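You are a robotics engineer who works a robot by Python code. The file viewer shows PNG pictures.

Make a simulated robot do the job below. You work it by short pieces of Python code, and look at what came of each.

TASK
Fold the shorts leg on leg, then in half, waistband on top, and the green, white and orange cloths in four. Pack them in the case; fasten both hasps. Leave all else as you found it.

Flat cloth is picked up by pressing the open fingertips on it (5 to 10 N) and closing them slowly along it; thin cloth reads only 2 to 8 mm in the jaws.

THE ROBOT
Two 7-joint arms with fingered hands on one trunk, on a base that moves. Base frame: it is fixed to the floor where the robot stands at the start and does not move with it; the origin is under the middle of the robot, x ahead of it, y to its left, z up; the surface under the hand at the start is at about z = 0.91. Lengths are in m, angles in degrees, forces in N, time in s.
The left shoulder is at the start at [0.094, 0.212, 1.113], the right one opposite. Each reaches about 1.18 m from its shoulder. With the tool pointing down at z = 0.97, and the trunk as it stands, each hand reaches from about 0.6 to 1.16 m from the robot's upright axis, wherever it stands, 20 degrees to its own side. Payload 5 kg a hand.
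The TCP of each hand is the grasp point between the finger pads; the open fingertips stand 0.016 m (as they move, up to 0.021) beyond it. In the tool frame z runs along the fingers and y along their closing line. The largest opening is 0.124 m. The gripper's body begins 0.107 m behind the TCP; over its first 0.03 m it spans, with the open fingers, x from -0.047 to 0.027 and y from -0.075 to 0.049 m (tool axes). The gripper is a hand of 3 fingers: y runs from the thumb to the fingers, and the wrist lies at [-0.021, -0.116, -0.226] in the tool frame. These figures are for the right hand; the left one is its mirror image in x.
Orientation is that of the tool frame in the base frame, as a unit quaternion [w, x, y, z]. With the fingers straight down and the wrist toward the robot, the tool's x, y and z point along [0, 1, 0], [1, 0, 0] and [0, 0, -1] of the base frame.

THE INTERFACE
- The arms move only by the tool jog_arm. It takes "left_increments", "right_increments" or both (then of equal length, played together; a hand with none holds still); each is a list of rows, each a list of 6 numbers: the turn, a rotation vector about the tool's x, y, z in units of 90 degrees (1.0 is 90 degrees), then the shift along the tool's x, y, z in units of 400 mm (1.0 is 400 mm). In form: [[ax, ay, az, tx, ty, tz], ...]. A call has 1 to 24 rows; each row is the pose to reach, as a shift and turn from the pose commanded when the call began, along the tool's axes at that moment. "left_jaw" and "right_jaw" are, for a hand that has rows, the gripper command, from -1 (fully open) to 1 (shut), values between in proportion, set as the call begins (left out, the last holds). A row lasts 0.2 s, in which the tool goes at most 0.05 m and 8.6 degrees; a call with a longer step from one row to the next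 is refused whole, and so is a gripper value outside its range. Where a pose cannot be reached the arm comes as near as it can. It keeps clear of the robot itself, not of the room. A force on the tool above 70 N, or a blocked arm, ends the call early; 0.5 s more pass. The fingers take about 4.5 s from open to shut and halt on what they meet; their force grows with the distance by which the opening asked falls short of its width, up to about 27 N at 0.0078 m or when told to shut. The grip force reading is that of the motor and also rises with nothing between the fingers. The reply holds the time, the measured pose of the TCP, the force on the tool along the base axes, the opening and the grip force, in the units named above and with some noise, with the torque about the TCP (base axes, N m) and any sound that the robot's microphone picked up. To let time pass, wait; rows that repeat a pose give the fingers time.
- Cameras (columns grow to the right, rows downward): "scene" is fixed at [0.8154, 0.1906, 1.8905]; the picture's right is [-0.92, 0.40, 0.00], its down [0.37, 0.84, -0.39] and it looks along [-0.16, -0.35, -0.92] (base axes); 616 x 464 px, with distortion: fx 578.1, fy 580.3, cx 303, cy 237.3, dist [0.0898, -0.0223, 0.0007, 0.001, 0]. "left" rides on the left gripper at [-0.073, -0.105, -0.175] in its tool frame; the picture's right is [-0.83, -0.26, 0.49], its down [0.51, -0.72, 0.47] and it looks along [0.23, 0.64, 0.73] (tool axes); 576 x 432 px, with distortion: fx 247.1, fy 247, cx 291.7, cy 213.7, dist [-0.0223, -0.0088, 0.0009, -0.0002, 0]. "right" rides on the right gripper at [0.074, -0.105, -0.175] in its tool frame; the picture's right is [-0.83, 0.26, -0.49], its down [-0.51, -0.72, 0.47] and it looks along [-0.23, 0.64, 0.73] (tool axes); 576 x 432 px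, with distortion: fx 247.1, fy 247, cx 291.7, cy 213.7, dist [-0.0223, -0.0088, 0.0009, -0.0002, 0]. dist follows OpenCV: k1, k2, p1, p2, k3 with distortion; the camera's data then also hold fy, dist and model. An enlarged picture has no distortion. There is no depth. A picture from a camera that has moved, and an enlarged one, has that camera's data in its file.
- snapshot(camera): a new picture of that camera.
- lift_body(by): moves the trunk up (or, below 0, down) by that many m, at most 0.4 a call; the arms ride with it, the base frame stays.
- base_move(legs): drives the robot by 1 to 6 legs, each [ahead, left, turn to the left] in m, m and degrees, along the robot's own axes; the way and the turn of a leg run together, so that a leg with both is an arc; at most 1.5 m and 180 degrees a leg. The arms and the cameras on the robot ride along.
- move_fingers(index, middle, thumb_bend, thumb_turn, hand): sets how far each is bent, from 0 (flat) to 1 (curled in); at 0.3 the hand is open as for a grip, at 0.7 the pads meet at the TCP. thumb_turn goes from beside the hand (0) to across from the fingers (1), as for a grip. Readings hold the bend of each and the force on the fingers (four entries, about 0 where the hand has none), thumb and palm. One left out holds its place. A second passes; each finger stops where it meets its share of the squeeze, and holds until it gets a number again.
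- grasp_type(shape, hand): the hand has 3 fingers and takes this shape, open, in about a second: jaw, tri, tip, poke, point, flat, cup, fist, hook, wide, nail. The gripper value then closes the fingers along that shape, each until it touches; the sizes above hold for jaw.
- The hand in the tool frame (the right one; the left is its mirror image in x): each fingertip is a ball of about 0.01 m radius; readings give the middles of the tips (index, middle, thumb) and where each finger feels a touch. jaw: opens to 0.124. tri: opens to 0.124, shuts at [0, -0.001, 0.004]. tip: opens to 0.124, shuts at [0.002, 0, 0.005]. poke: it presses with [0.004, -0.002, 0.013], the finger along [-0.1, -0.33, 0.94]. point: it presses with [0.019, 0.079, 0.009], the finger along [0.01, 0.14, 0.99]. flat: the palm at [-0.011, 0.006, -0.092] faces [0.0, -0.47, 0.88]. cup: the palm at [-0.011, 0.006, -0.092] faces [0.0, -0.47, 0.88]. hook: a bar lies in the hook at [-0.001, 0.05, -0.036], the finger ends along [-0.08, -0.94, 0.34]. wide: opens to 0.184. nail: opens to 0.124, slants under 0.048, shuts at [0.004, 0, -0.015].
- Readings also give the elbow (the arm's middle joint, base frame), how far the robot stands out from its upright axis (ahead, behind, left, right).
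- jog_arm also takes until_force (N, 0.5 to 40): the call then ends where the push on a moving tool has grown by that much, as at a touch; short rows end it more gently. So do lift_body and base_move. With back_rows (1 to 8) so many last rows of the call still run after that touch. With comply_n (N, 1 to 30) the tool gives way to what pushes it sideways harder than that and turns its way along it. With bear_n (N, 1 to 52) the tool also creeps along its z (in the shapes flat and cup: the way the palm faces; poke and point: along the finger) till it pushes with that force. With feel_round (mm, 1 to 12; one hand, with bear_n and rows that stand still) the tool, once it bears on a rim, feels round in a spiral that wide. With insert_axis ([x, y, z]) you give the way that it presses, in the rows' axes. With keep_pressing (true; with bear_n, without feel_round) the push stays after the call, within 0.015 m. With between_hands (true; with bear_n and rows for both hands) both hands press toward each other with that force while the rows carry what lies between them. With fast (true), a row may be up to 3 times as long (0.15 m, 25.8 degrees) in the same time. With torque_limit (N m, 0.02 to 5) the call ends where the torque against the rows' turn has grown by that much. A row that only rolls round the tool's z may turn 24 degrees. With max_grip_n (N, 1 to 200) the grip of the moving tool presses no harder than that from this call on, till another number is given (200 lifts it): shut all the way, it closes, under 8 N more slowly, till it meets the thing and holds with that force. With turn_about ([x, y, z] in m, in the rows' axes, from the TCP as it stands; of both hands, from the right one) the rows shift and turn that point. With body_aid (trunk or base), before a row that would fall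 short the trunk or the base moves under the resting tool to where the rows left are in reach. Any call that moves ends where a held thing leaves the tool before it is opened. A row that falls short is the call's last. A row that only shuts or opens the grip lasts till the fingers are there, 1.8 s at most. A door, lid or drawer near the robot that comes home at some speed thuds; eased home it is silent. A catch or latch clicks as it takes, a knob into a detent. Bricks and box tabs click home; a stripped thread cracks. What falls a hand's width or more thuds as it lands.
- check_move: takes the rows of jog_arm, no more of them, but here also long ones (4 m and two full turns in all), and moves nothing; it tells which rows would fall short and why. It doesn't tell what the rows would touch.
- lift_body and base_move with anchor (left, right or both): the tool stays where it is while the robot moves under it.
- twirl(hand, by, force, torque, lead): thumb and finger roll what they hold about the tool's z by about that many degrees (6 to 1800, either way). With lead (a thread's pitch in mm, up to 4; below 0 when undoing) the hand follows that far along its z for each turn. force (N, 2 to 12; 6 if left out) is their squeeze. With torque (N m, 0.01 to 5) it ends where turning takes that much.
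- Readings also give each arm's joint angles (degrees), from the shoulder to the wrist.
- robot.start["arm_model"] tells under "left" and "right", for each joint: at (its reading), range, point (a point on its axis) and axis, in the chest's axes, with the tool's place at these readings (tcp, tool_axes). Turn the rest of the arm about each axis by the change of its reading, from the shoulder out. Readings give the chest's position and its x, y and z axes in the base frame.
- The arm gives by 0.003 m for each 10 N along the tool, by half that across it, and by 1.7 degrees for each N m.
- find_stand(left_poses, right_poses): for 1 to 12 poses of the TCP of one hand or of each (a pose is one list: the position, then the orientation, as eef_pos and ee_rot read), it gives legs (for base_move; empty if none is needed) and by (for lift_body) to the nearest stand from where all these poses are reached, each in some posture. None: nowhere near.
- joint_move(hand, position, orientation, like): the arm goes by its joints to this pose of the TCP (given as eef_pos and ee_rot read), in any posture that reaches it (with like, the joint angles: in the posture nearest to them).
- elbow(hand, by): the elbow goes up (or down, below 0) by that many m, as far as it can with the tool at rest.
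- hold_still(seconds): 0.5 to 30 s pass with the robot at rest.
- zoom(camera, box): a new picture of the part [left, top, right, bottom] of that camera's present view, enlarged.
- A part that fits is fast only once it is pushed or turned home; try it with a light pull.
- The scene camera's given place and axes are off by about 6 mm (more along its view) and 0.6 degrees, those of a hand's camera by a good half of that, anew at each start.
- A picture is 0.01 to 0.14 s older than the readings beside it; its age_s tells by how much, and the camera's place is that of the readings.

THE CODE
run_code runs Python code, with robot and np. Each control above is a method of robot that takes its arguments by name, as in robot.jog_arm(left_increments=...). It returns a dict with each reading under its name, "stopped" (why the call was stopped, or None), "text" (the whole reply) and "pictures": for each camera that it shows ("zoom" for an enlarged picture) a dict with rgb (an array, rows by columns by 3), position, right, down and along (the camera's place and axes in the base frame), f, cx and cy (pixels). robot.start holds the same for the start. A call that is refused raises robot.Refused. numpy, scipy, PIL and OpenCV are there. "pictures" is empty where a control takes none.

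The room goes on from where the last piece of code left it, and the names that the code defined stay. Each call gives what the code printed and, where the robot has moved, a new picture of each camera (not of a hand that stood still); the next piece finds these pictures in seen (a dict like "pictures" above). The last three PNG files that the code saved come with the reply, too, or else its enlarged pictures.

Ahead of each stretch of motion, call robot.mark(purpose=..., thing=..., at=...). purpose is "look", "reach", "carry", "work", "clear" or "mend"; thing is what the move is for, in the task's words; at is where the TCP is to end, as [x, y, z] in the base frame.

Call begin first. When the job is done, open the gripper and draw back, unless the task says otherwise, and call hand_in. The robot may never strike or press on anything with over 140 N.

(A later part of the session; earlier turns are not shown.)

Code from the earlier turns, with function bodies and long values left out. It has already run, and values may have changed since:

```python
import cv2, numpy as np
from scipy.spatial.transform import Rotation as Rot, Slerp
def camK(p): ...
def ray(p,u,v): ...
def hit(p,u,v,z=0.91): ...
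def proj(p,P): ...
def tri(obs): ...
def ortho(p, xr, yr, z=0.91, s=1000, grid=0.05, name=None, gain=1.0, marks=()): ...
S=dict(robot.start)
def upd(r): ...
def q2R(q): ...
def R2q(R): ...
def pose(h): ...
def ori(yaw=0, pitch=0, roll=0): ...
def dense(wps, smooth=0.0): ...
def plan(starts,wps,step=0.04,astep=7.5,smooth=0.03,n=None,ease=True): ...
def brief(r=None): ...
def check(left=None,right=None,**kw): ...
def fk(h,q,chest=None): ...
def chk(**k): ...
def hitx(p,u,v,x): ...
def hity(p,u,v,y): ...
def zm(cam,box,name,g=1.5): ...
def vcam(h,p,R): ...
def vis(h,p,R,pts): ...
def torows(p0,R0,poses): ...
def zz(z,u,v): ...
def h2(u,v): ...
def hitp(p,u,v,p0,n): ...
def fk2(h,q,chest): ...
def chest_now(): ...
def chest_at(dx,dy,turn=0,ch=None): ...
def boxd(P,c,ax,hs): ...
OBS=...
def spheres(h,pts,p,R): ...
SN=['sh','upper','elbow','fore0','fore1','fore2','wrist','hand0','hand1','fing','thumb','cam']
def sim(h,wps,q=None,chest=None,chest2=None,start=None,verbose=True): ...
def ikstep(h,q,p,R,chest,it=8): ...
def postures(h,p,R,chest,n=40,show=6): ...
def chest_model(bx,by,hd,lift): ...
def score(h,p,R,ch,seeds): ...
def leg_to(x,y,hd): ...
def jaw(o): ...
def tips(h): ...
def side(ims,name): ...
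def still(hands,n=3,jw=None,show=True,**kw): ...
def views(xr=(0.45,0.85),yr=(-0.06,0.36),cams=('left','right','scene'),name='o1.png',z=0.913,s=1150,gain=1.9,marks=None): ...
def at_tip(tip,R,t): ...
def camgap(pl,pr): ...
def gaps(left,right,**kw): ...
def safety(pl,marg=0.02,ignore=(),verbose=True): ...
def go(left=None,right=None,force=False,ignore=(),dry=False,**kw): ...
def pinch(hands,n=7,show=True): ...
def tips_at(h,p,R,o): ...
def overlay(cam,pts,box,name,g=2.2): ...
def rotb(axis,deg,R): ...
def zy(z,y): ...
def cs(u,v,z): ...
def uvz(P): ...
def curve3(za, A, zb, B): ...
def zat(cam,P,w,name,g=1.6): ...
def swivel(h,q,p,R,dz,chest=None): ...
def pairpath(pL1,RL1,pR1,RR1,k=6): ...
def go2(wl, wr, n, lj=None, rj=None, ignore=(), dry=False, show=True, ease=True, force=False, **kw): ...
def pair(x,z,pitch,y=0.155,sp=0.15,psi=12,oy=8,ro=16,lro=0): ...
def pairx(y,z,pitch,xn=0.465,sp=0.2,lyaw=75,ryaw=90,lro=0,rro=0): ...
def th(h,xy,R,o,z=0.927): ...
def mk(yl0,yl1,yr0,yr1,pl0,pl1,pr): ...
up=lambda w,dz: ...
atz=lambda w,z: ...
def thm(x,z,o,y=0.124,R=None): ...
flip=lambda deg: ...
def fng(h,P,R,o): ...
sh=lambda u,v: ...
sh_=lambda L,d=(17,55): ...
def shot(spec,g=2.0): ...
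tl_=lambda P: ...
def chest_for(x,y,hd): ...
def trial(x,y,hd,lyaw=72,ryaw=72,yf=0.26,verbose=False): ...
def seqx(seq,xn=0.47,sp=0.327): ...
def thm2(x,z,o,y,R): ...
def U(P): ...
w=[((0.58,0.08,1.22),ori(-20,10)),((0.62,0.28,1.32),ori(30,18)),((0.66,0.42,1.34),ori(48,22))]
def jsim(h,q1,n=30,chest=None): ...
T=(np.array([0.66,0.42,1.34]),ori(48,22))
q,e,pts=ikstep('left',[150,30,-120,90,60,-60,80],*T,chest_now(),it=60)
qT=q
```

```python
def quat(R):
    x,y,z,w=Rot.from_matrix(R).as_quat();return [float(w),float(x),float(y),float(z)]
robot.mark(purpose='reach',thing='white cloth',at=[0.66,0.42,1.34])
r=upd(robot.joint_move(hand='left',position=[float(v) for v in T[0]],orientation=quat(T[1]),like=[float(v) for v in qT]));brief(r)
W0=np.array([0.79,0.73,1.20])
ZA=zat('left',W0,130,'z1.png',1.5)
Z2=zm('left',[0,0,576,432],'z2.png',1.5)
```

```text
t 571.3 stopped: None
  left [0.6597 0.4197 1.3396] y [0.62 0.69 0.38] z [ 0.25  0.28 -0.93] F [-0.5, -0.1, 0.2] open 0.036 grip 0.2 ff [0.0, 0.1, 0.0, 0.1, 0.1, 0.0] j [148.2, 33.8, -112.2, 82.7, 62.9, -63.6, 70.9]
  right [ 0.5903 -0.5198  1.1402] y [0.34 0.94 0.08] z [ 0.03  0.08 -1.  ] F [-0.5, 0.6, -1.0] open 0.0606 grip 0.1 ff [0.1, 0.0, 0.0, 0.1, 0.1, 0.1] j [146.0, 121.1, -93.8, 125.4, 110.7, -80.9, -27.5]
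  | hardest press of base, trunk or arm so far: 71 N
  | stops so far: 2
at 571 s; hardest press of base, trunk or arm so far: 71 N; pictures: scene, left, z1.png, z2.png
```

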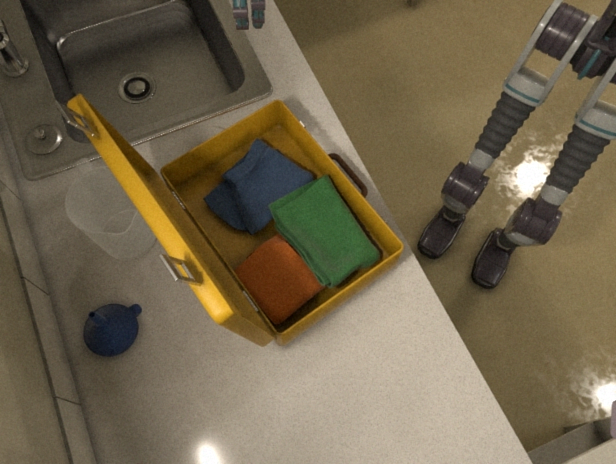

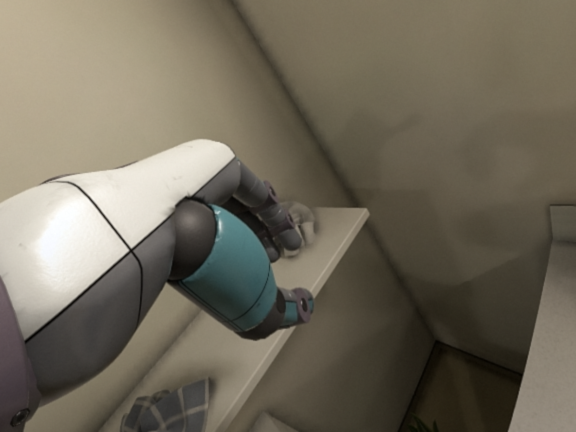

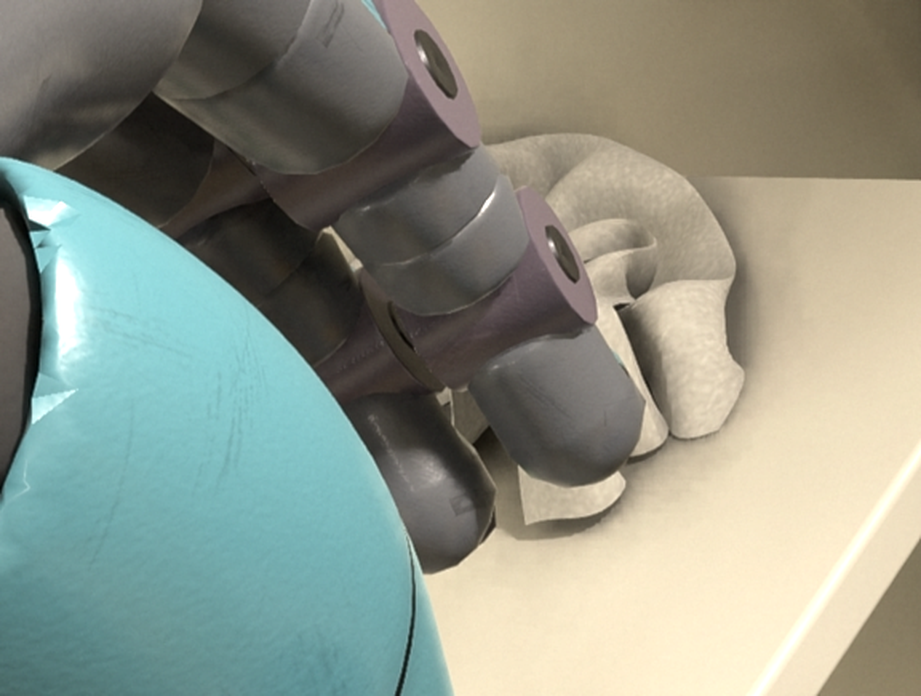

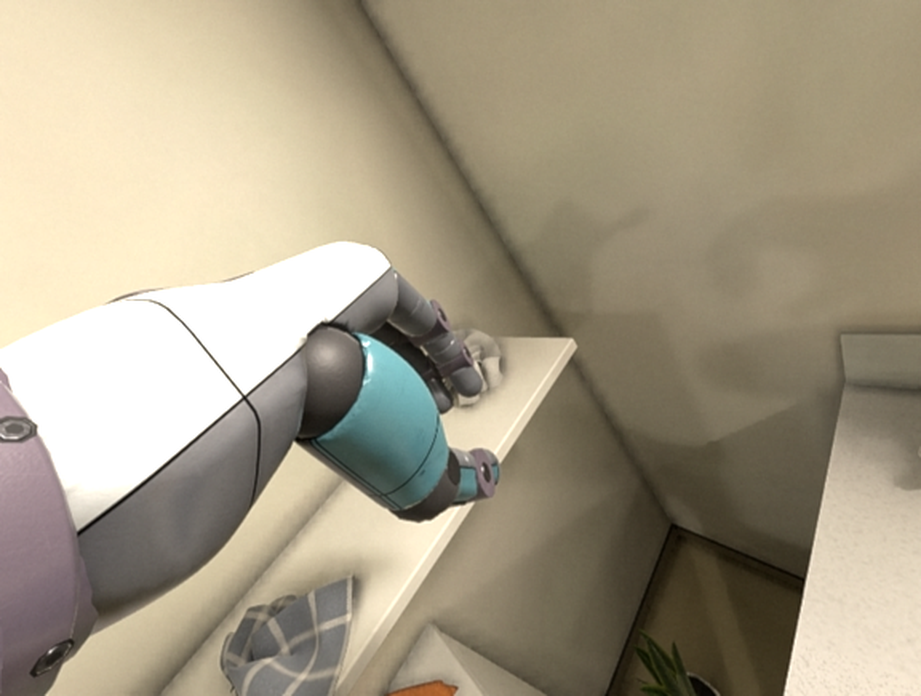

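```python
for st in [(0.08,-0.17,34),(0.10,-0.15,36),(0.12,-0.15,38),(0.06,-0.12,30)]:
    c2=chest_for(*st);q=np.array(S['left_joint angles']);print(st,'ride',fk2('left',q,c2)[0].round(2),fk2('right',np.array(S['right_joint angles']),c2)[0].round(2))
    _=sim('left',[((0.70,0.57,1.33),ori(70,10)),((0.76,0.68,1.195),ori(60,0)),((0.73,0.74,1.195),ori(60,0))],chest=c2)
```

```text
(0.08, -0.17, 34) ride [0.76 0.53 1.34] [ 0.69 -0.41  1.14]
    left [0.7  0.57 1.33] q [ 146.   32. -108.   75.   70.  -83.   75.] elbow [0.19 0.44 1.47] err 0.000
    left [0.76  0.68  1.195] q [ 129.   26. -101.   44.   76.  -70.   47.] elbow [0.27 0.43 1.37] err 0.000
    left [0.73  0.74  1.195] q [128.  26. -98.  36.  77. -68.  38.] elbow [0.27 0.44 1.36] err 0.000
   clear {'shelf': (0.056, 'elbow'), 'lwall': (0.009, 'fing'), 'board': (0.057, 'thumb')}
(0.1, -0.15, 36) ride [0.75 0.57 1.34] [ 0.72 -0.37  1.14]
    left [0.7  0.57 1.33] q [ 147.   32. -109.   79.   71.  -84.   78.] elbow [0.19 0.46 1.48] err 0.000
    left [0.76  0.68  1.195] q [ 131.   27. -102.   52.   76.  -70.   52.] elbow [0.26 0.46 1.37] err 0.000
    left [0.73  0.74  1.195] q [ 129.   29. -100.   46.   76.  -69.   44.] elbow [0.25 0.47 1.36] err 0.000
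   clear {'shelf': (0.042, 'elbow'), 'lwall': (0.009, 'fing'), 'board': (0.057, 'thumb')}
(0.12, -0.15, 38) ride [0.75 0.59 1.34] [ 0.75 -0.35  1.14]
    left [0.7  0.57 1.33] q [ 148.   32. -108.   81.   71.  -84.   78.] elbow [0.19 0.46 1.48] err 0.000
    left [0.76  0.68  1.195] q [ 131.   27. -102.   54.   76.  -70.   52.] elbow [0.26 0.47 1.38] err 0.000
    left [0.73  0.74  1.195] q [ 129.   29. -100.   49.   76.  -69.   45.] elbow [0.25 0.48 1.36] err 0.000
   clear {'shelf': (0.042, 'elbow'), 'lwall': (0.009, 'fing'), 'board': (0.057, 'thumb')}
(0.06, -0.12, 30) ride [0.78 0.53 1.34] [ 0.65 -0.4   1.14]
    left [0.7  0.57 1.33] q [ 148.   35. -109.   79.   69.  -87.   80.] elbow [0.19 0.49 1.47] err 0.000
    left [0.76  0.68  1.195] q [ 131.   31. -102.   55.   74.  -72.   55.] elbow [0.25 0.49 1.37] err 0.000
    left [0.73  0.74  1.195] q [ 130.   34. -100.   50.   74.  -71.   49.] elbow [0.24 0.51 1.36] err 0.000
   clear {'shelf': (0.031, 'elbow'), 'lwall': (0.009, 'fing'), 'board': (0.057, 'thumb')}
at 571 s; hardest press of base, trunk or arm so far: 71 N; pictures: none, as the robot has not moved
```

```python
robot.mark(purpose='reach',thing='white cloth',at=[0.69,0.57,1.33])
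r=upd(robot.base_move(legs=[leg_to(0.08,-0.17,34)]));brief(r);print(S['robot x, y, heading'])
assert not r['stopped']
r=go(left=[((0.69,0.575,1.33),ori(72,6))])
ZA=zat('left',W0,170,'z1.png',1.5)
```

```text
t 573.3 stopped: None
  left [0.7562 0.5265 1.3399] y [0.62 0.69 0.38] z [ 0.25  0.28 -0.93] F [-0.2, 0.1, 0.6] open 0.036 grip 0.0 ff [0.0, 0.0, 0.0, 0.1, 0.1, 0.1] j [148.2, 33.7, -112.2, 82.6, 62.9, -63.6, 70.9]
  right [ 0.689  -0.4133  1.1401] y [0.34 0.94 0.08] z [ 0.03  0.08 -1.  ] F [-0.3, 0.7, -1.0] open 0.0606 grip 0.0 ff [0.1, 0.0, 0.0, 0.0, 0.0, 0.0] j [146.0, 121.1, -93.8, 125.4, 110.7, -80.9, -27.5]
  | hardest press of base, trunk or arm so far: 71 N
  | stops so far: 2
[0.0744, -0.1672, 34.0]
 sim left q [ 146.   32. -108.   71.   73.  -85.   74.] elbow [0.19 0.44 1.47] err 0.000 
t 574.6 stopped: None
  left [0.6897 0.575  1.33  ] y [0.3  0.95 0.1 ] z [ 0.03  0.1  -0.99] F [-0.2, 0.2, 0.0] open 0.036 grip 0.1 ff [0.0, 0.0, 0.0, 0.1, 0.0, 0.0] j [148.4, 31.4, -112.7, 71.5, 76.6, -83.0, 74.4]
  right [ 0.6893 -0.4132  1.1399] y [0.34 0.94 0.08] z [ 0.03  0.08 -1.  ] F [-0.3, 0.6, -1.2] open 0.0606 grip 0.0 ff [0.0, 0.0, 0.0, 0.0, 0.0, 0.0] j [146.0, 121.1, -93.7, 125.4, 110.7, -80.9, -27.4]
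  | left joints allow a turn about the tool's z of: [120.0, -70.0]
  | hardest press of base, trunk or arm so far: 71 N
  | stops so far: 2
at 575 s; hardest press of base, trunk or arm so far: 71 N; pictures: scene, right, left, z1.png
```

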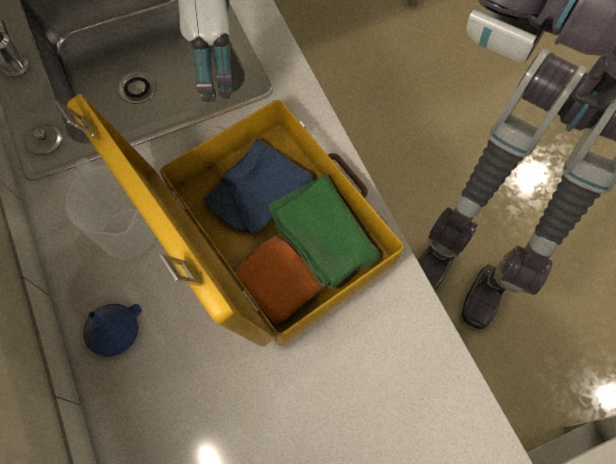

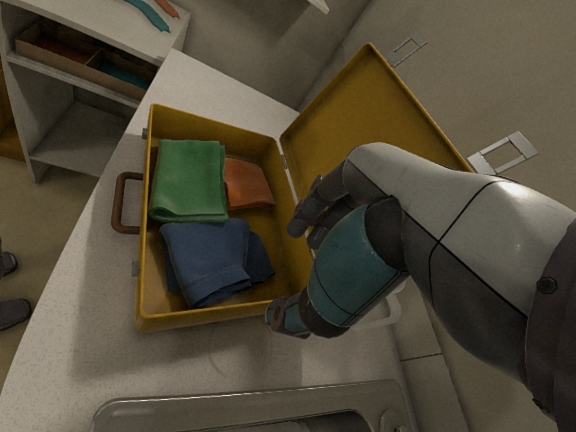

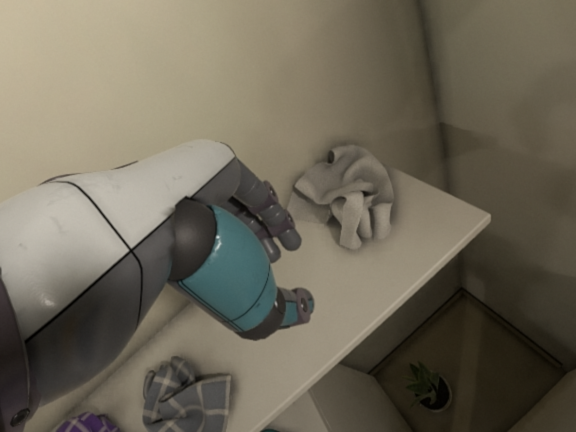

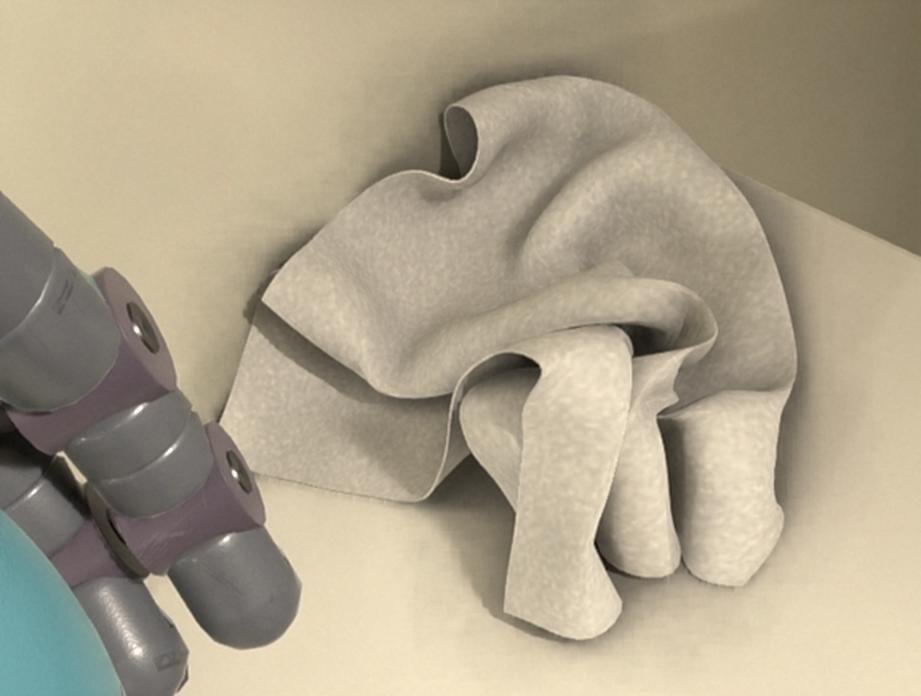

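```python
sc=robot.snapshot(camera='scene')['pictures']['scene']
for n_,(u,v,z) in dict(toeR=(420,285,0.05),toeL=(472,326,0.05),heelL=(500,270,0.08)).items():print(n_,hit(sc,u,v,z).round(3))
for n_,(u,v,z) in dict(C1=(505,612,1.188),C1b=(600,638,1.185),C1c=(620,605,1.19),e1=(420,500,1.184),e2=(255,475,1.184),e3=(222,415,1.184),e4=(258,310,1.184),C3=(262,298,1.205),sh=(525,630,1.183),arch=(540,365,1.225),r1=(745,585,1.185),r2=(650,575,1.185)).items():print(n_,hit(*zz(ZA,u,v),z).round(3))
L=robot.snapshot(camera='left')['pictures']['left']
for u,v in [(490,215),(400,302),(270,420),(395,170)]:print('shelf',hit(L,u,v,1.182).round(3))
for u,v in [(190,308),(130,365)]:print('wall',hit(L,u,v,1.182).round(3))
fs=robot.find_stand(left_poses=[[0.725,0.74,1.195]+quat(ori(35,0))],right_poses=[[0.765,0.675,1.195]+quat(ori(80,5))]);print(fs['text'][:400])
```

```text
toeR [ 0.218 -0.203  0.05 ]
toeL [ 0.131 -0.016  0.05 ]
heelL [-0.036 -0.138  0.08 ]
C1 [0.742 0.657 1.188]
C1b [0.755 0.632 1.185]
C1c [0.764 0.632 1.19 ]
e1 [0.749 0.712 1.184]
e2 [0.717 0.772 1.184]
e3 [0.723 0.808 1.184]
e4 [0.76  0.839 1.184]
C3 [0.762 0.815 1.205]
sh [0.743 0.651 1.183]
arch [0.795 0.681 1.225]
r1 [0.79  0.614 1.185]
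r2 [0.776 0.635 1.185]
shelf [0.891 0.543 1.182]
shelf [0.742 0.543 1.182]
shelf [0.533 0.545 1.182]
shelf [0.892 0.692 1.182]
wall [0.453 0.792 1.182]
wall [0.285 0.791 1.182]
legs: [[0.225, 0.15, 0.0]]
by: 0.0
at 575 s; hardest press of base, trunk or arm so far: 71 N; pictures: scene
```

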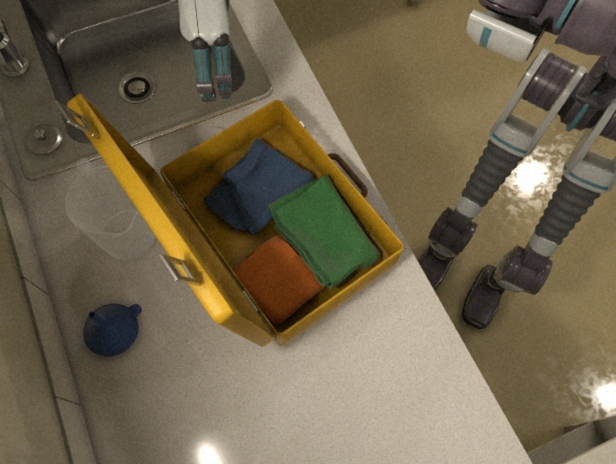

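```python
OBS['lwall']=(np.array([0,1.29,1.0]),np.eye(3),np.array([3,0.495,2.0]))
wl=[((0.69,0.50,1.32),ori(14,10))];wr=[((0.64,-0.2,1.27),ori(70,8)),((0.70,0.15,1.34),ori(68,12))]
print(go(left=wl,right=wr,dry=True))
ql,_,_=sim('left',wl);qr,_,_=sim('right',wr)
c2=chest_for(0.14,-0.09,48)
for h,q in (('left',ql),('right',qr)):
    p,R,pts,_=fk2(h,q,c2);print(h,'rides to',p.round(3),'elbow',pts[3].round(2))
_=sim('right',[((0.755,0.60,1.29),ori(75,10)),((0.755,0.66,1.195),ori(75,5)),((0.84,0.59,1.26),ori(80,20))],q=qr,chest=c2)
_=sim('left',[((0.72,0.745,1.26),ori(20,0,14)),((0.73,0.76,1.195),ori(20,0,14)),((0.68,0.70,1.30),ori(50,10,5)),((0.62,0.55,1.45),ori(75,15,0))],q=ql,chest=c2)
```

```text
sim left q [135.  46. -89.  84.  86. -63.  22.] elbow [0.11 0.49 1.39] err 0.000 
 sim right q [135.  50. -79. 112.  86. -67.  33.] elbow [ 0.7  -0.42  1.38] err 0.000 
True
    left [0.69 0.5  1.32] q [138.  45. -93.  84.  88. -61.  22.] elbow [0.11 0.49 1.4 ] err 0.000
   clear {'shelf': (0.07, 'elbow')}
    right [ 0.64 -0.2   1.27] q [140.  97. -78. 135. 110. -73.   8.] elbow [ 0.5  -0.72  1.26] err 0.000
    right [0.7  0.15 1.34] q [133.  50. -77. 112.  86. -68.  33.] elbow [ 0.7  -0.42  1.37] err 0.000
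   clear {}
left rides to [0.576 0.706 1.32 ] elbow [0.02 0.56 1.4 ]
right rides to [0.67  0.369 1.34 ] elbow [ 0.81 -0.18  1.37]
    right [0.755 0.6   1.29 ] q [127.  26. -80.  74.  77. -64.  26.] elbow [0.77 0.02 1.36] err 0.000
    right [0.755 0.66  1.195] q [122.  17. -82.  62.  77. -62.  21.] elbow [0.73 0.09 1.32] err 0.000
    right [0.84 0.59 1.26] q [119.  32. -75.  74.  78. -51.  12.] elbow [ 0.79 -0.02  1.3 ] err 0.000
   clear {'lwall': (0.087, 'fing'), 'lid': (-0.023, 'elbow'), 'board': (0.053, 'thumb')}
    left [0.72  0.745 1.26 ] q [132.  21. -94.  53.  86. -65.   1.] elbow [0.22 0.52 1.39] err 0.000
    left [0.73  0.76  1.195] q [127.  21. -93.  52.  83. -61.   1.] elbow [0.23 0.53 1.36] err 0.000
    left [0.68 0.7  1.3 ] q [136.  29. -94.  75.  68. -72.  50.] elbow [0.15 0.54 1.42] err 0.000
    left [0.62 0.55 1.45] q [ 149.   26.  -91.   88.   67. -101.   80.] elbow [0.14 0.49 1.51] err 0.000
   clear {'shelf': (0.021, 'elbow'), 'lwall': (0.008, 'fing'), 'board': (0.055, 'thumb')}
at 575 s; hardest press of base, trunk or arm so far: 71 N; pictures: none, as the robot has not moved
```

```python
robot.mark(purpose='reach',thing='white cloth',at=[0.755,0.66,1.195])
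r=go(left=wl,right=wr,lj=jaw(0.04),rj=jaw(0.04))
c2=chest_for(0.14,-0.09,48)
for h in ('left','right'):
    q=np.array(S[h+'_joint angles']);print(h,fk2(h,q,c2)[2][3].round(2))
    for dz in (0.06,0.12):
        q2=swivel(h,q,*pose(h),dz);print('  ',dz,q2.round(0),fk2(h,q2,c2)[2][3].round(2))
ZB=zat('left',W0,170,'z1.png',1.5)
ZC=zat('right',W0,100,'z2.png',1.6)
```

```text
sim left q [135.  46. -89.  84.  86. -63.  22.] elbow [0.11 0.49 1.39] err 0.000 
 sim right q [135.  50. -79. 112.  86. -67.  33.] elbow [ 0.7  -0.42  1.38] err 0.000 
t 578.6 stopped: None
  left [0.6903 0.4993 1.3195] y [0.96 0.24 0.17] z [ 0.16  0.05 -0.99] F [-0.3, -0.2, 0.0] open 0.0408 grip 0.1 ff [0.0, 0.0, 0.0, 0.1, 0.0, 0.1] j [143.0, 44.9, -101.2, 83.9, 92.2, -56.7, 22.0]
  right [0.7003 0.1491 1.3408] y [0.36 0.91 0.21] z [ 0.08  0.19 -0.98] F [-0.3, 0.8, -0.8] open 0.0402 grip 0.1 ff [0.0, 0.1, 0.1, 0.0, 0.1, 0.1] j [144.3, 50.9, -91.1, 111.5, 90.0, -60.5, 33.4]
  | left joints allow a turn about the tool's z of: [100.0, -150.0]
  | right joints allow a turn about the tool's z of: [160.0, -190.0]
  | hardest press of base, trunk or arm so far: 71 N
  | stops so far: 2
left [0.01 0.55 1.43]
   0.06 [ 145.   45. -104.   84.   94.  -55.   22.] [0.01 0.54 1.44]
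   0.12 [ 145.   45. -104.   84.   94.  -55.   22.] [0.01 0.54 1.44]
right [ 0.8  -0.2   1.42]
   0.06 [148.  51. -96. 112.  92. -58.  33.] [ 0.79 -0.21  1.44]
   0.12 [148.  51. -96. 112.  92. -58.  33.] [ 0.79 -0.21  1.44]
at 579 s; hardest press of base, trunk or arm so far: 71 N; pictures: scene, right, left, z1.png, z2.png
```

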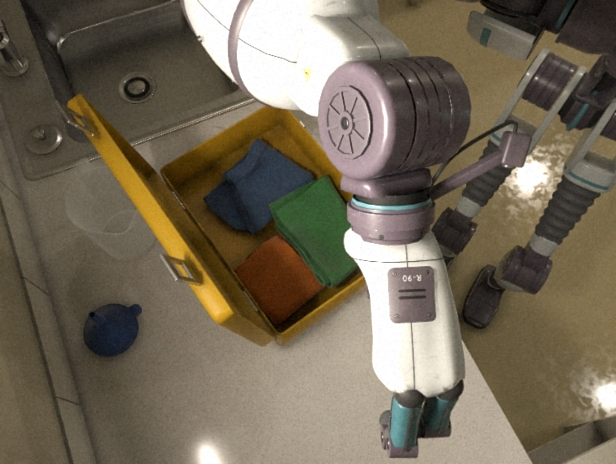

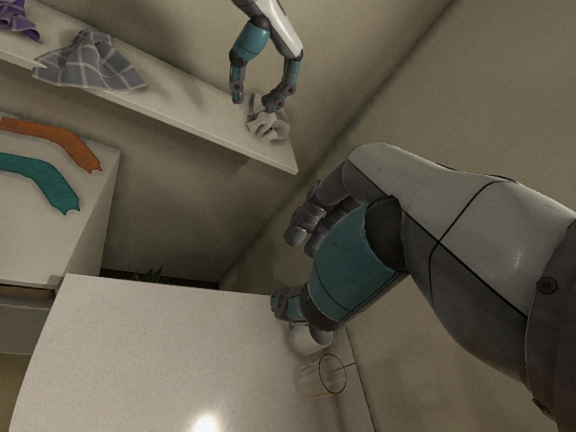

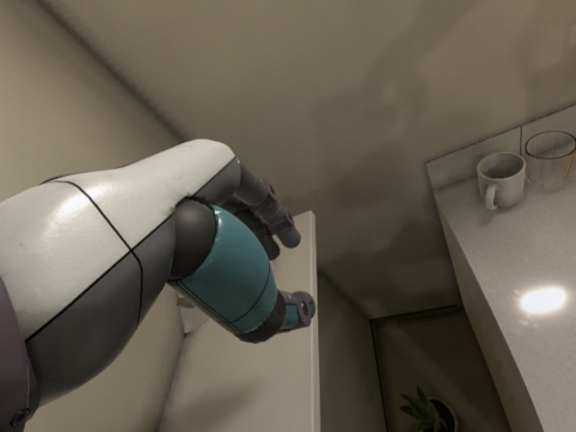

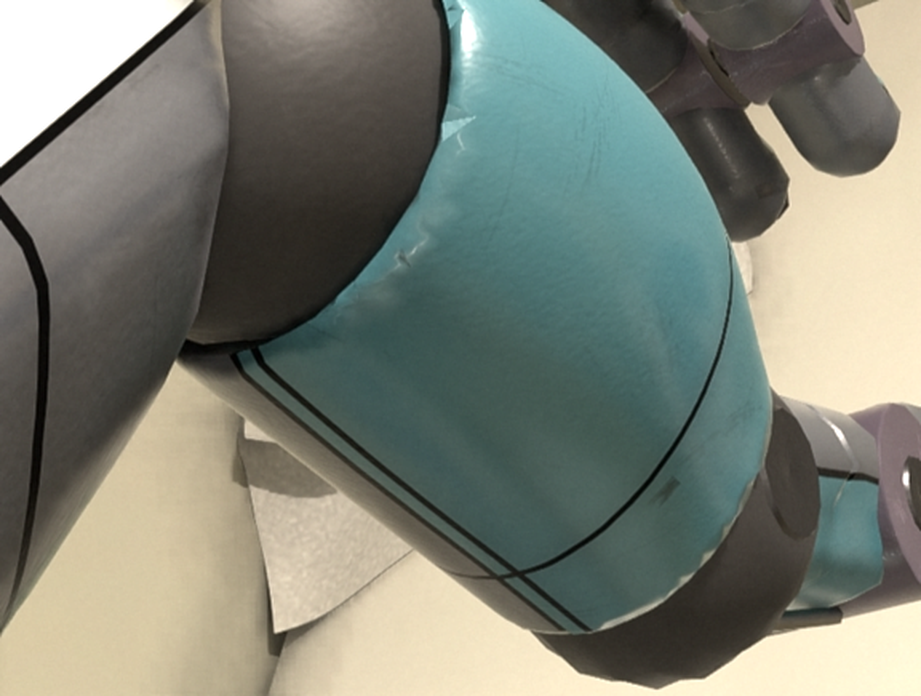

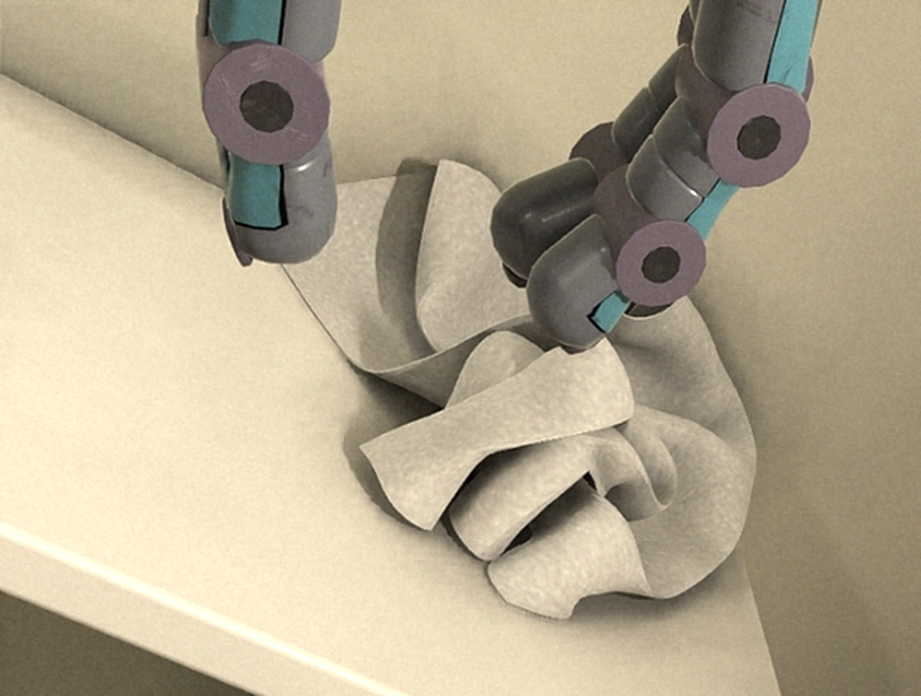

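```python
for n_,(a,c) in dict(C1=((505,612),(361,447)),C3=((262,298),(441,160)),arch=((540,365),(555,347)),e1=((420,500),(360,370)),C1b=((600,638),(430,528)),mid=((522,470),(445,408))).items():
    P,e=tri([zz(ZA,*a),zz(ZC,*c)]);print(n_,P.round(3),np.round(e,4))
print('C2',hit(*zz(ZB,275,632),1.186).round(3),hit(*zz(ZB,275,632),1.19).round(3),'edge',hit(*zz(ZB,410,550),1.184).round(3),'wall',hit(*zz(ZB,272,680),1.182).round(3))
r=upd(robot.base_move(legs=[leg_to(0.14,-0.09,48)]));brief(r);print(S['robot x, y, heading'])
ZB2=zat('left',W0,200,'z1.png',1.5)
ZC2=zat('right',W0,130,'z2.png',1.6)
```

```text
C1 [0.745 0.646 1.199] [0.0042 0.0042]
C3 [0.76  0.766 1.24 ] [0.004 0.004]
arch [0.79  0.666 1.242] [0.0001 0.0001]
e1 [0.751 0.7   1.195] [0.003 0.003]
C1b [0.76  0.618 1.201] [0.008 0.008]
mid [0.773 0.673 1.207] [0.0004 0.0004]
C2 [0.712 0.807 1.186] [0.71  0.802 1.19 ] edge [0.73  0.753 1.184] wall [0.698 0.807 1.182]
t 580.5 stopped: None
  left [0.5738 0.7054 1.3204] y [0.87 0.46 0.17] z [ 0.15  0.08 -0.98] F [-0.3, 0.2, 0.2] open 0.0408 grip 0.2 ff [0.1, 0.1, 0.0, 0.0, 0.0, 0.1] j [143.0, 45.0, -101.1, 84.0, 92.3, -56.6, 21.9]
  right [0.6685 0.3675 1.3412] y [0.14 0.97 0.21] z [ 0.03  0.21 -0.98] F [-0.7, 0.3, -1.1] open 0.0402 grip 0.0 ff [0.0, 0.0, 0.0, 0.0, 0.0, 0.0] j [144.3, 50.9, -91.1, 111.6, 90.0, -60.5, 33.4]
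  | hardest press of base, trunk or arm so far: 71 N
  | stops so far: 2
[0.1427, -0.0886, 48.0]
at 581 s; hardest press of base, trunk or arm so far: 71 N; pictures: scene, right, left, z1.png, z2.png
```

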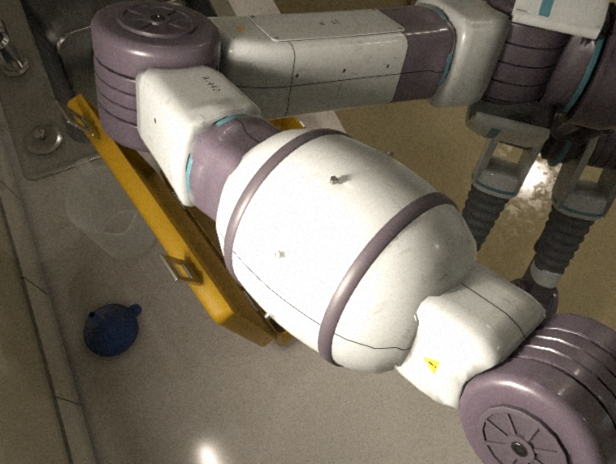

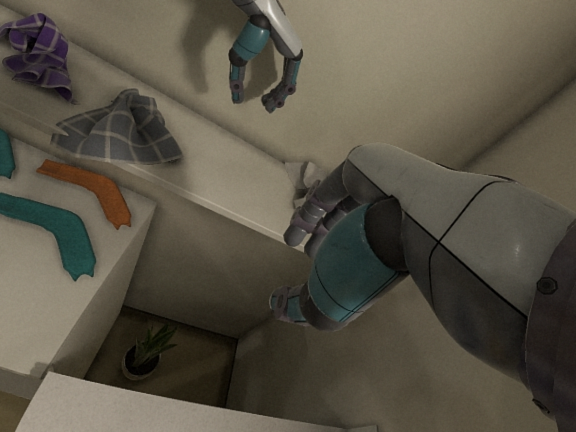

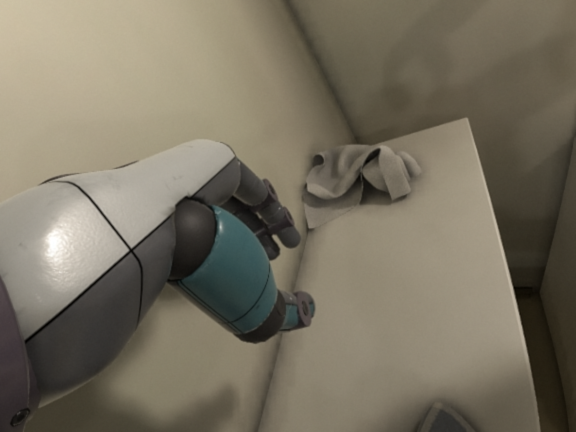

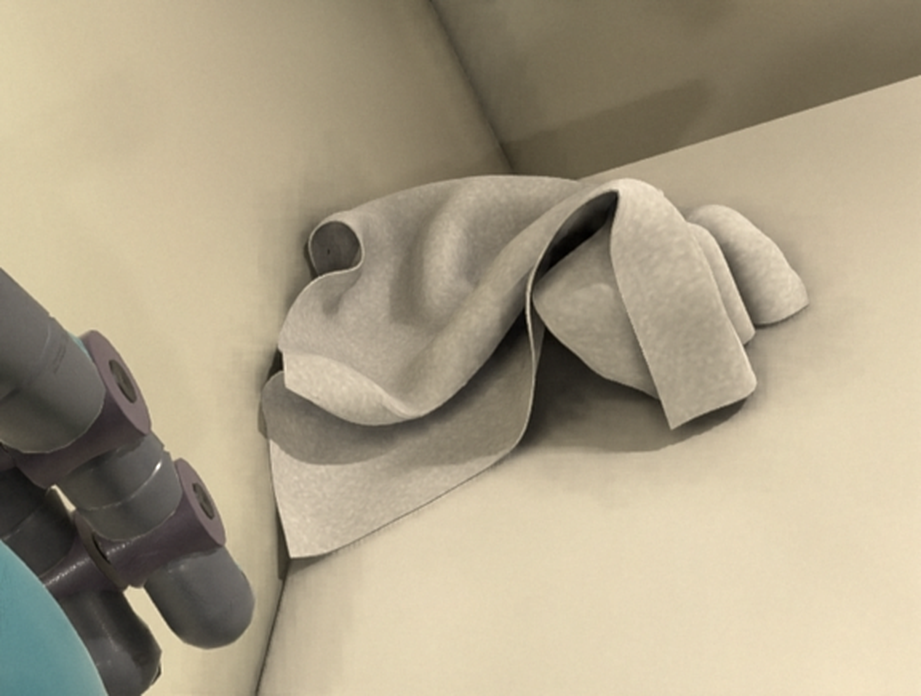

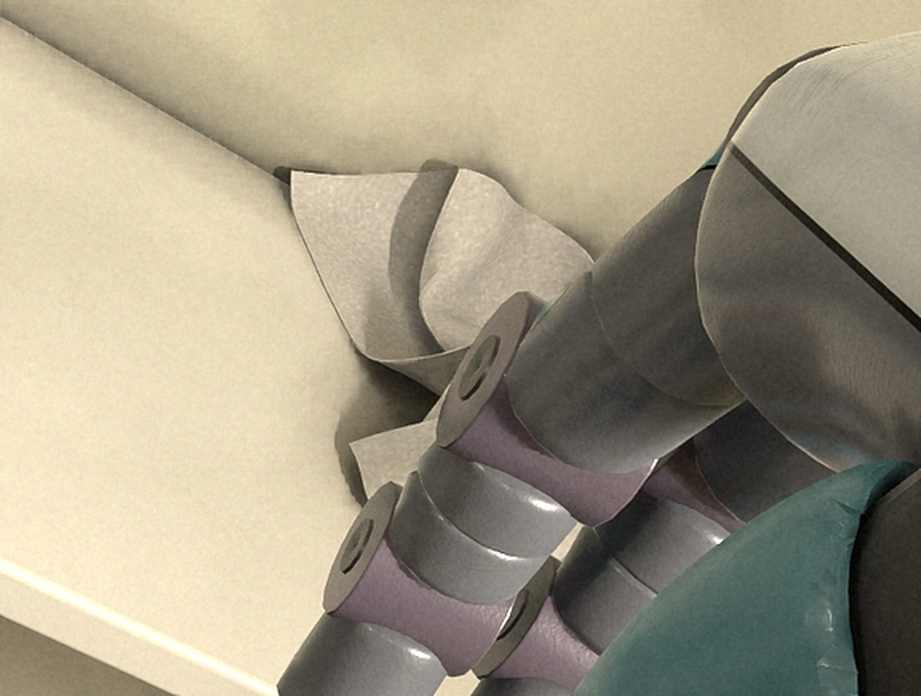

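```python
D=dict(C1=((670,428),(505,612),(351,444)),C2=((290,557),None,(292,171)),C3=((286,386),(262,298),(457,169)),arch=((617,192),(540,365),None),e1=((520,440),(420,500),(368,357)),C1b=((755,390),(600,638),None),mid=((635,330),(520,480),None))
for n_,(b,a,c) in D.items():
    for nm,o in (('A',a and zz(ZA,*a)),('C',c and zz(ZC2,*c))):
        if o:P,e=tri([zz(ZB2,*b),o]);print(n_,nm,P.round(3),np.round(e,4))
for u,v in [(260,690),(285,580)]:print('wall',hit(*zz(ZB2,u,v),1.182).round(3))
for u,v in [(0,15),(270,172)]:print('wallR',hit(*zz(ZC2,u,v),1.182).round(3))
for u,v in [(0,562),(270,690)]:print('frontR',hit(*zz(ZC2,u,v),1.182).round(3))
L=robot.snapshot(camera='left')['pictures']['left']
for u,v in [(468,119),(500,240),(535,410)]:print('frontL',hit(L,u,v,1.182).round(3))
```

```text
C1 A [0.742 0.656 1.19 ] [0.0005 0.0005]
C1 C [0.747 0.657 1.191] [0.0043 0.0043]
C2 C [0.718 0.796 1.19 ] [0.004 0.004]
C3 A [0.758 0.78  1.232] [0.0006 0.0006]
C3 C [0.764 0.784 1.23 ] [0.0022 0.0022]
arch A [0.787 0.655 1.253] [0.0004 0.0004]
e1 A [0.749 0.706 1.191] [0.0002 0.0002]
e1 C [0.753 0.708 1.191] [0.0035 0.0035]
C1b A [0.755 0.631 1.187] [0.0003 0.0003]
mid A [0.768 0.663 1.214] [0.0024 0.0024]
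wall [0.662 0.798 1.182]
wall [0.708 0.799 1.182]
wallR [0.606 0.808 1.182]
wallR [0.717 0.807 1.182]
frontR [0.656 0.558 1.182]
frontR [0.736 0.557 1.182]
frontL [0.889 0.541 1.182]
frontL [0.666 0.545 1.182]
frontL [0.513 0.547 1.182]
at 581 s; hardest press of base, trunk or arm so far: 71 N; pictures: none, as the robot has not moved
```

```python
wl=[((0.46,0.69,1.34),ori(28,10))];wr=[((0.72,0.55,1.34),ori(48,6)),((0.745,0.65,1.285),ori(20,0))]
print(go(left=wl,right=wr,dry=True))
_=sim('left',wl);_=sim('right',wr+[((0.745,0.652,1.197),ori(20,0)),((0.80,0.62,1.26),ori(45,8)),((0.84,0.58,1.27),ori(70,15))])
print(camgap(wl[-1],wr[-1]))
```

```text
sim left q [141.  58. -92.  96.  90. -65.  21.] elbow [-0.09  0.55  1.39] err 0.000 
 sim right q [137.   3. -99.  49.  76. -87.  72.] elbow [0.64 0.15 1.43] err 0.000 
True
    left [0.46 0.69 1.34] q [145.  58. -97.  96.  92. -63.  21.] elbow [-0.09  0.54  1.4 ] err 0.000
   clear {'shelf': (0.067, 'elbow'), 'lwall': (0.053, 'fing')}
    right [0.72 0.55 1.34] q [142.  24. -95.  81.  77. -77.  60.] elbow [0.73 0.01 1.46] err 0.000
    right [0.745 0.65  1.285] q [136.   3. -98.  49.  75. -87.  72.] elbow [0.64 0.15 1.43] err 0.000
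    right [0.745 0.652 1.197] q [ 131.    6. -100.   55.   72.  -84.   78.] elbow [0.66 0.15 1.39] err 0.000
    right [0.8  0.62 1.26] q [133.  19. -95.  67.  69. -70.  56.] elbow [0.73 0.06 1.4 ] err 0.000
    right [0.84 0.58 1.27] q [128.  31. -87.  74.  77. -54.  27.] elbow [ 0.78 -0.02  1.36] err 0.000
   clear {'lwall': (0.084, 'cam'), 'lid': (0.035, 'elbow'), 'board': (0.059, 'thumb')}
0.09514618036992739
at 581 s; hardest press of base, trunk or arm so far: 71 N; pictures: none, as the robot has not moved
```

```python
robot.mark(purpose='reach',thing='white cloth',at=[0.745,0.652,1.197])
r=go(left=wl,right=[wr[0],((0.745,0.652,1.275),ori(20,0))],rj=jaw(0.03))
ZL=zat('left',(0.76,0.68,1.22),150,'z1.png',1.6)
ZR=zat('right',(0.76,0.66,1.21),200,'z2.png',1.6)
print(tips('right'))
```

```text
sim left q [141.  58. -92.  96.  90. -65.  21.] elbow [-0.09  0.55  1.39] err 0.000 
 sim right q [136.   3. -99.  49.  76. -86.  72.] elbow [0.64 0.16 1.43] err 0.000 
t 583.0 stopped: None
  left [0.4605 0.6909 1.3397] y [0.87 0.46 0.17] z [ 0.15  0.08 -0.99] F [-0.1, 0.2, -0.3] open 0.0408 grip 0.1 ff [0.0, 0.0, 0.0, 0.0, 0.0, 0.0] j [147.6, 57.4, -100.2, 95.5, 93.4, -61.2, 20.9]
  right [0.7453 0.6527 1.2743] y [ 0.94  0.35 -0.  ] z [-0. -0. -1.] F [-0.5, 0.7, -1.1] open 0.0318 grip 0.0 ff [0.1, 0.0, 0.1, 0.0, 0.1, 0.1] j [138.1, 3.0, -104.4, 49.1, 80.7, -84.1, 72.4]
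  | left joints allow a turn about the tool's z of: [120.0, -170.0]
  | right joints allow a turn about the tool's z of: [30.0, -100.0]
  | hardest press of base, trunk or arm so far: 71 N
  | stops so far: 2
[array([0.766 , 0.6695, 1.2691]), array([0.7737, 0.646 , 1.2693]), array([0.7222, 0.6433, 1.2724])]
at 583 s; hardest press of base, trunk or arm so far: 71 N; pictures: scene, right, left, z1.png, z2.png
```

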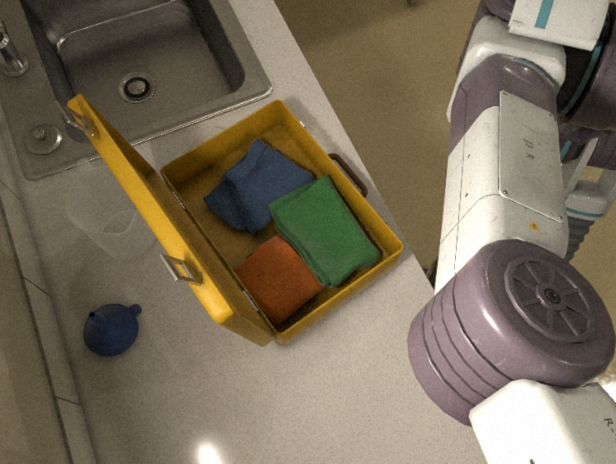

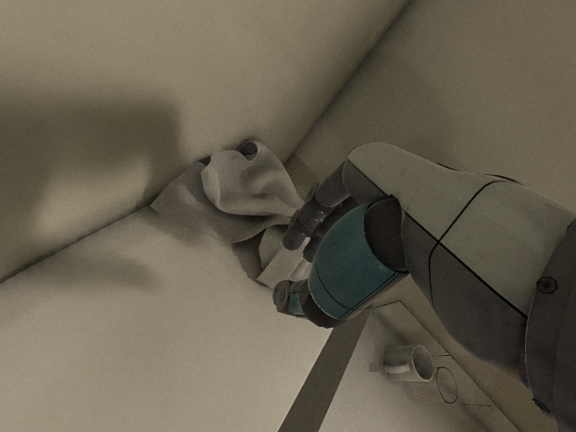

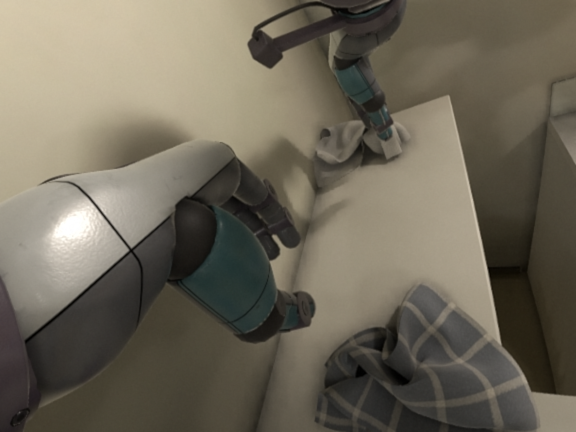

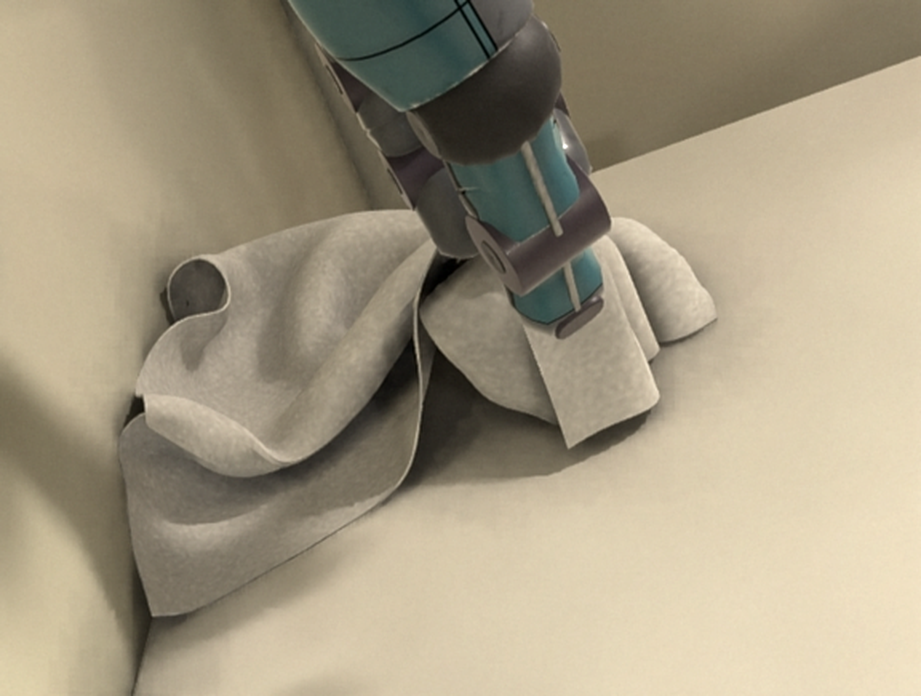

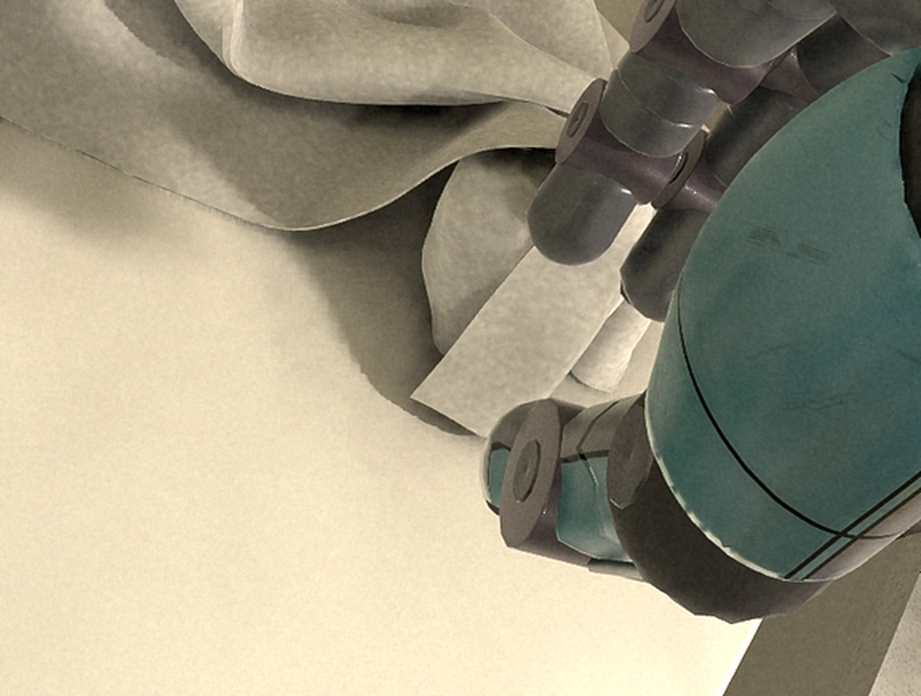

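```python
print('C1',hit(*zz(ZR,412,398),1.191).round(3),'bottom',hit(*zz(ZR,487,437),1.189).round(3),'edge',hit(*zz(ZR,480,315),1.21).round(3),'under',hit(*zz(ZR,440,352),1.187).round(3))
print(tri([zz(ZR,412,398),zz(ZL,568,447)]))
print('thumb in left pic',np.ravel(proj(ZL,tips('right')[2]))[:2]*1.6)
```

```text
C1 [0.751 0.659 1.191] bottom [0.759 0.639 1.189] edge [0.769 0.663 1.21 ] under [0.767 0.662 1.187]
(array([0.7559, 0.6588, 1.1801]), [0.0005827981785883529, 0.0005827981785882701])
thumb in left pic [521.9666 253.2375]
at 583 s; hardest press of base, trunk or arm so far: 71 N; pictures: none, as the robot has not moved
```

```python
Rw=ori(15,0)
r=go(right=[fng('right',(0.782,0.654,1.255),Rw,0.036),fng('right',(0.781,0.654,1.212),Rw,0.036)],rj=jaw(0.036),n=6,ignore=('board',),show=False)
r=go(right=[fng('right',(0.779,0.653,1.185),Rw,0.036)],n=8,ease=False,ignore=('board',),until_force=3);print(tips('right'))
ZL=zat('left',(0.76,0.67,1.21),130,'z1.png',1.6)
ZR=zat('right',(0.755,0.655,1.2),180,'z2.png',1.6)
```

```text
sim right q [ 134.    4. -104.   52.   76.  -85.   80.] elbow [0.64 0.16 1.41] err 0.000 
 sim right q [ 133.    5. -104.   54.   75.  -85.   82.] elbow [0.65 0.16 1.4 ] err 0.000 
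t 586.1 stopped: stopped in row 5 (right hand): the force on the tool changed by as much as was asked; the commanded pose now lies on the row's line, as far along as the tool got
  left [0.4603 0.6904 1.3396] y [0.87 0.46 0.17] z [ 0.15  0.08 -0.99] F [0.0, 0.1, 0.0] open 0.0408 grip 0.0 ff [0.1, 0.0, 0.0, 0.1, 0.0, 0.1] j [147.7, 57.4, -100.1, 95.5, 93.5, -61.3, 20.8]
  right [0.7534 0.6493 1.21  ] y [0.97 0.26 0.  ] z [-0.  0. -1.] F [-0.6, 1.0, 1.3] open 0.0357 grip 0.1 ff [0.0, 0.0, 0.0, 0.0, 0.1, 0.0] j [134.9, 3.9, -106.6, 52.3, 78.2, -83.8, 80.9]
  | right joints allow a turn about the tool's z of: [30.0, -110.0]
  | hardest press of base, trunk or arm so far: 71 N
  | stops so far: 2
  | stopped in row 5 (right hand): the force on the tool changed by as much as was asked; the commanded pose now lies on the row's line, as far along as the tool got
[array([0.7775, 0.6647, 1.2051]), array([0.7834, 0.6412, 1.2049]), array([0.7258, 0.642 , 1.207 ])]
at 586 s; hardest press of base, trunk or arm so far: 71 N; pictures: scene, right, z1.png, z2.png
```

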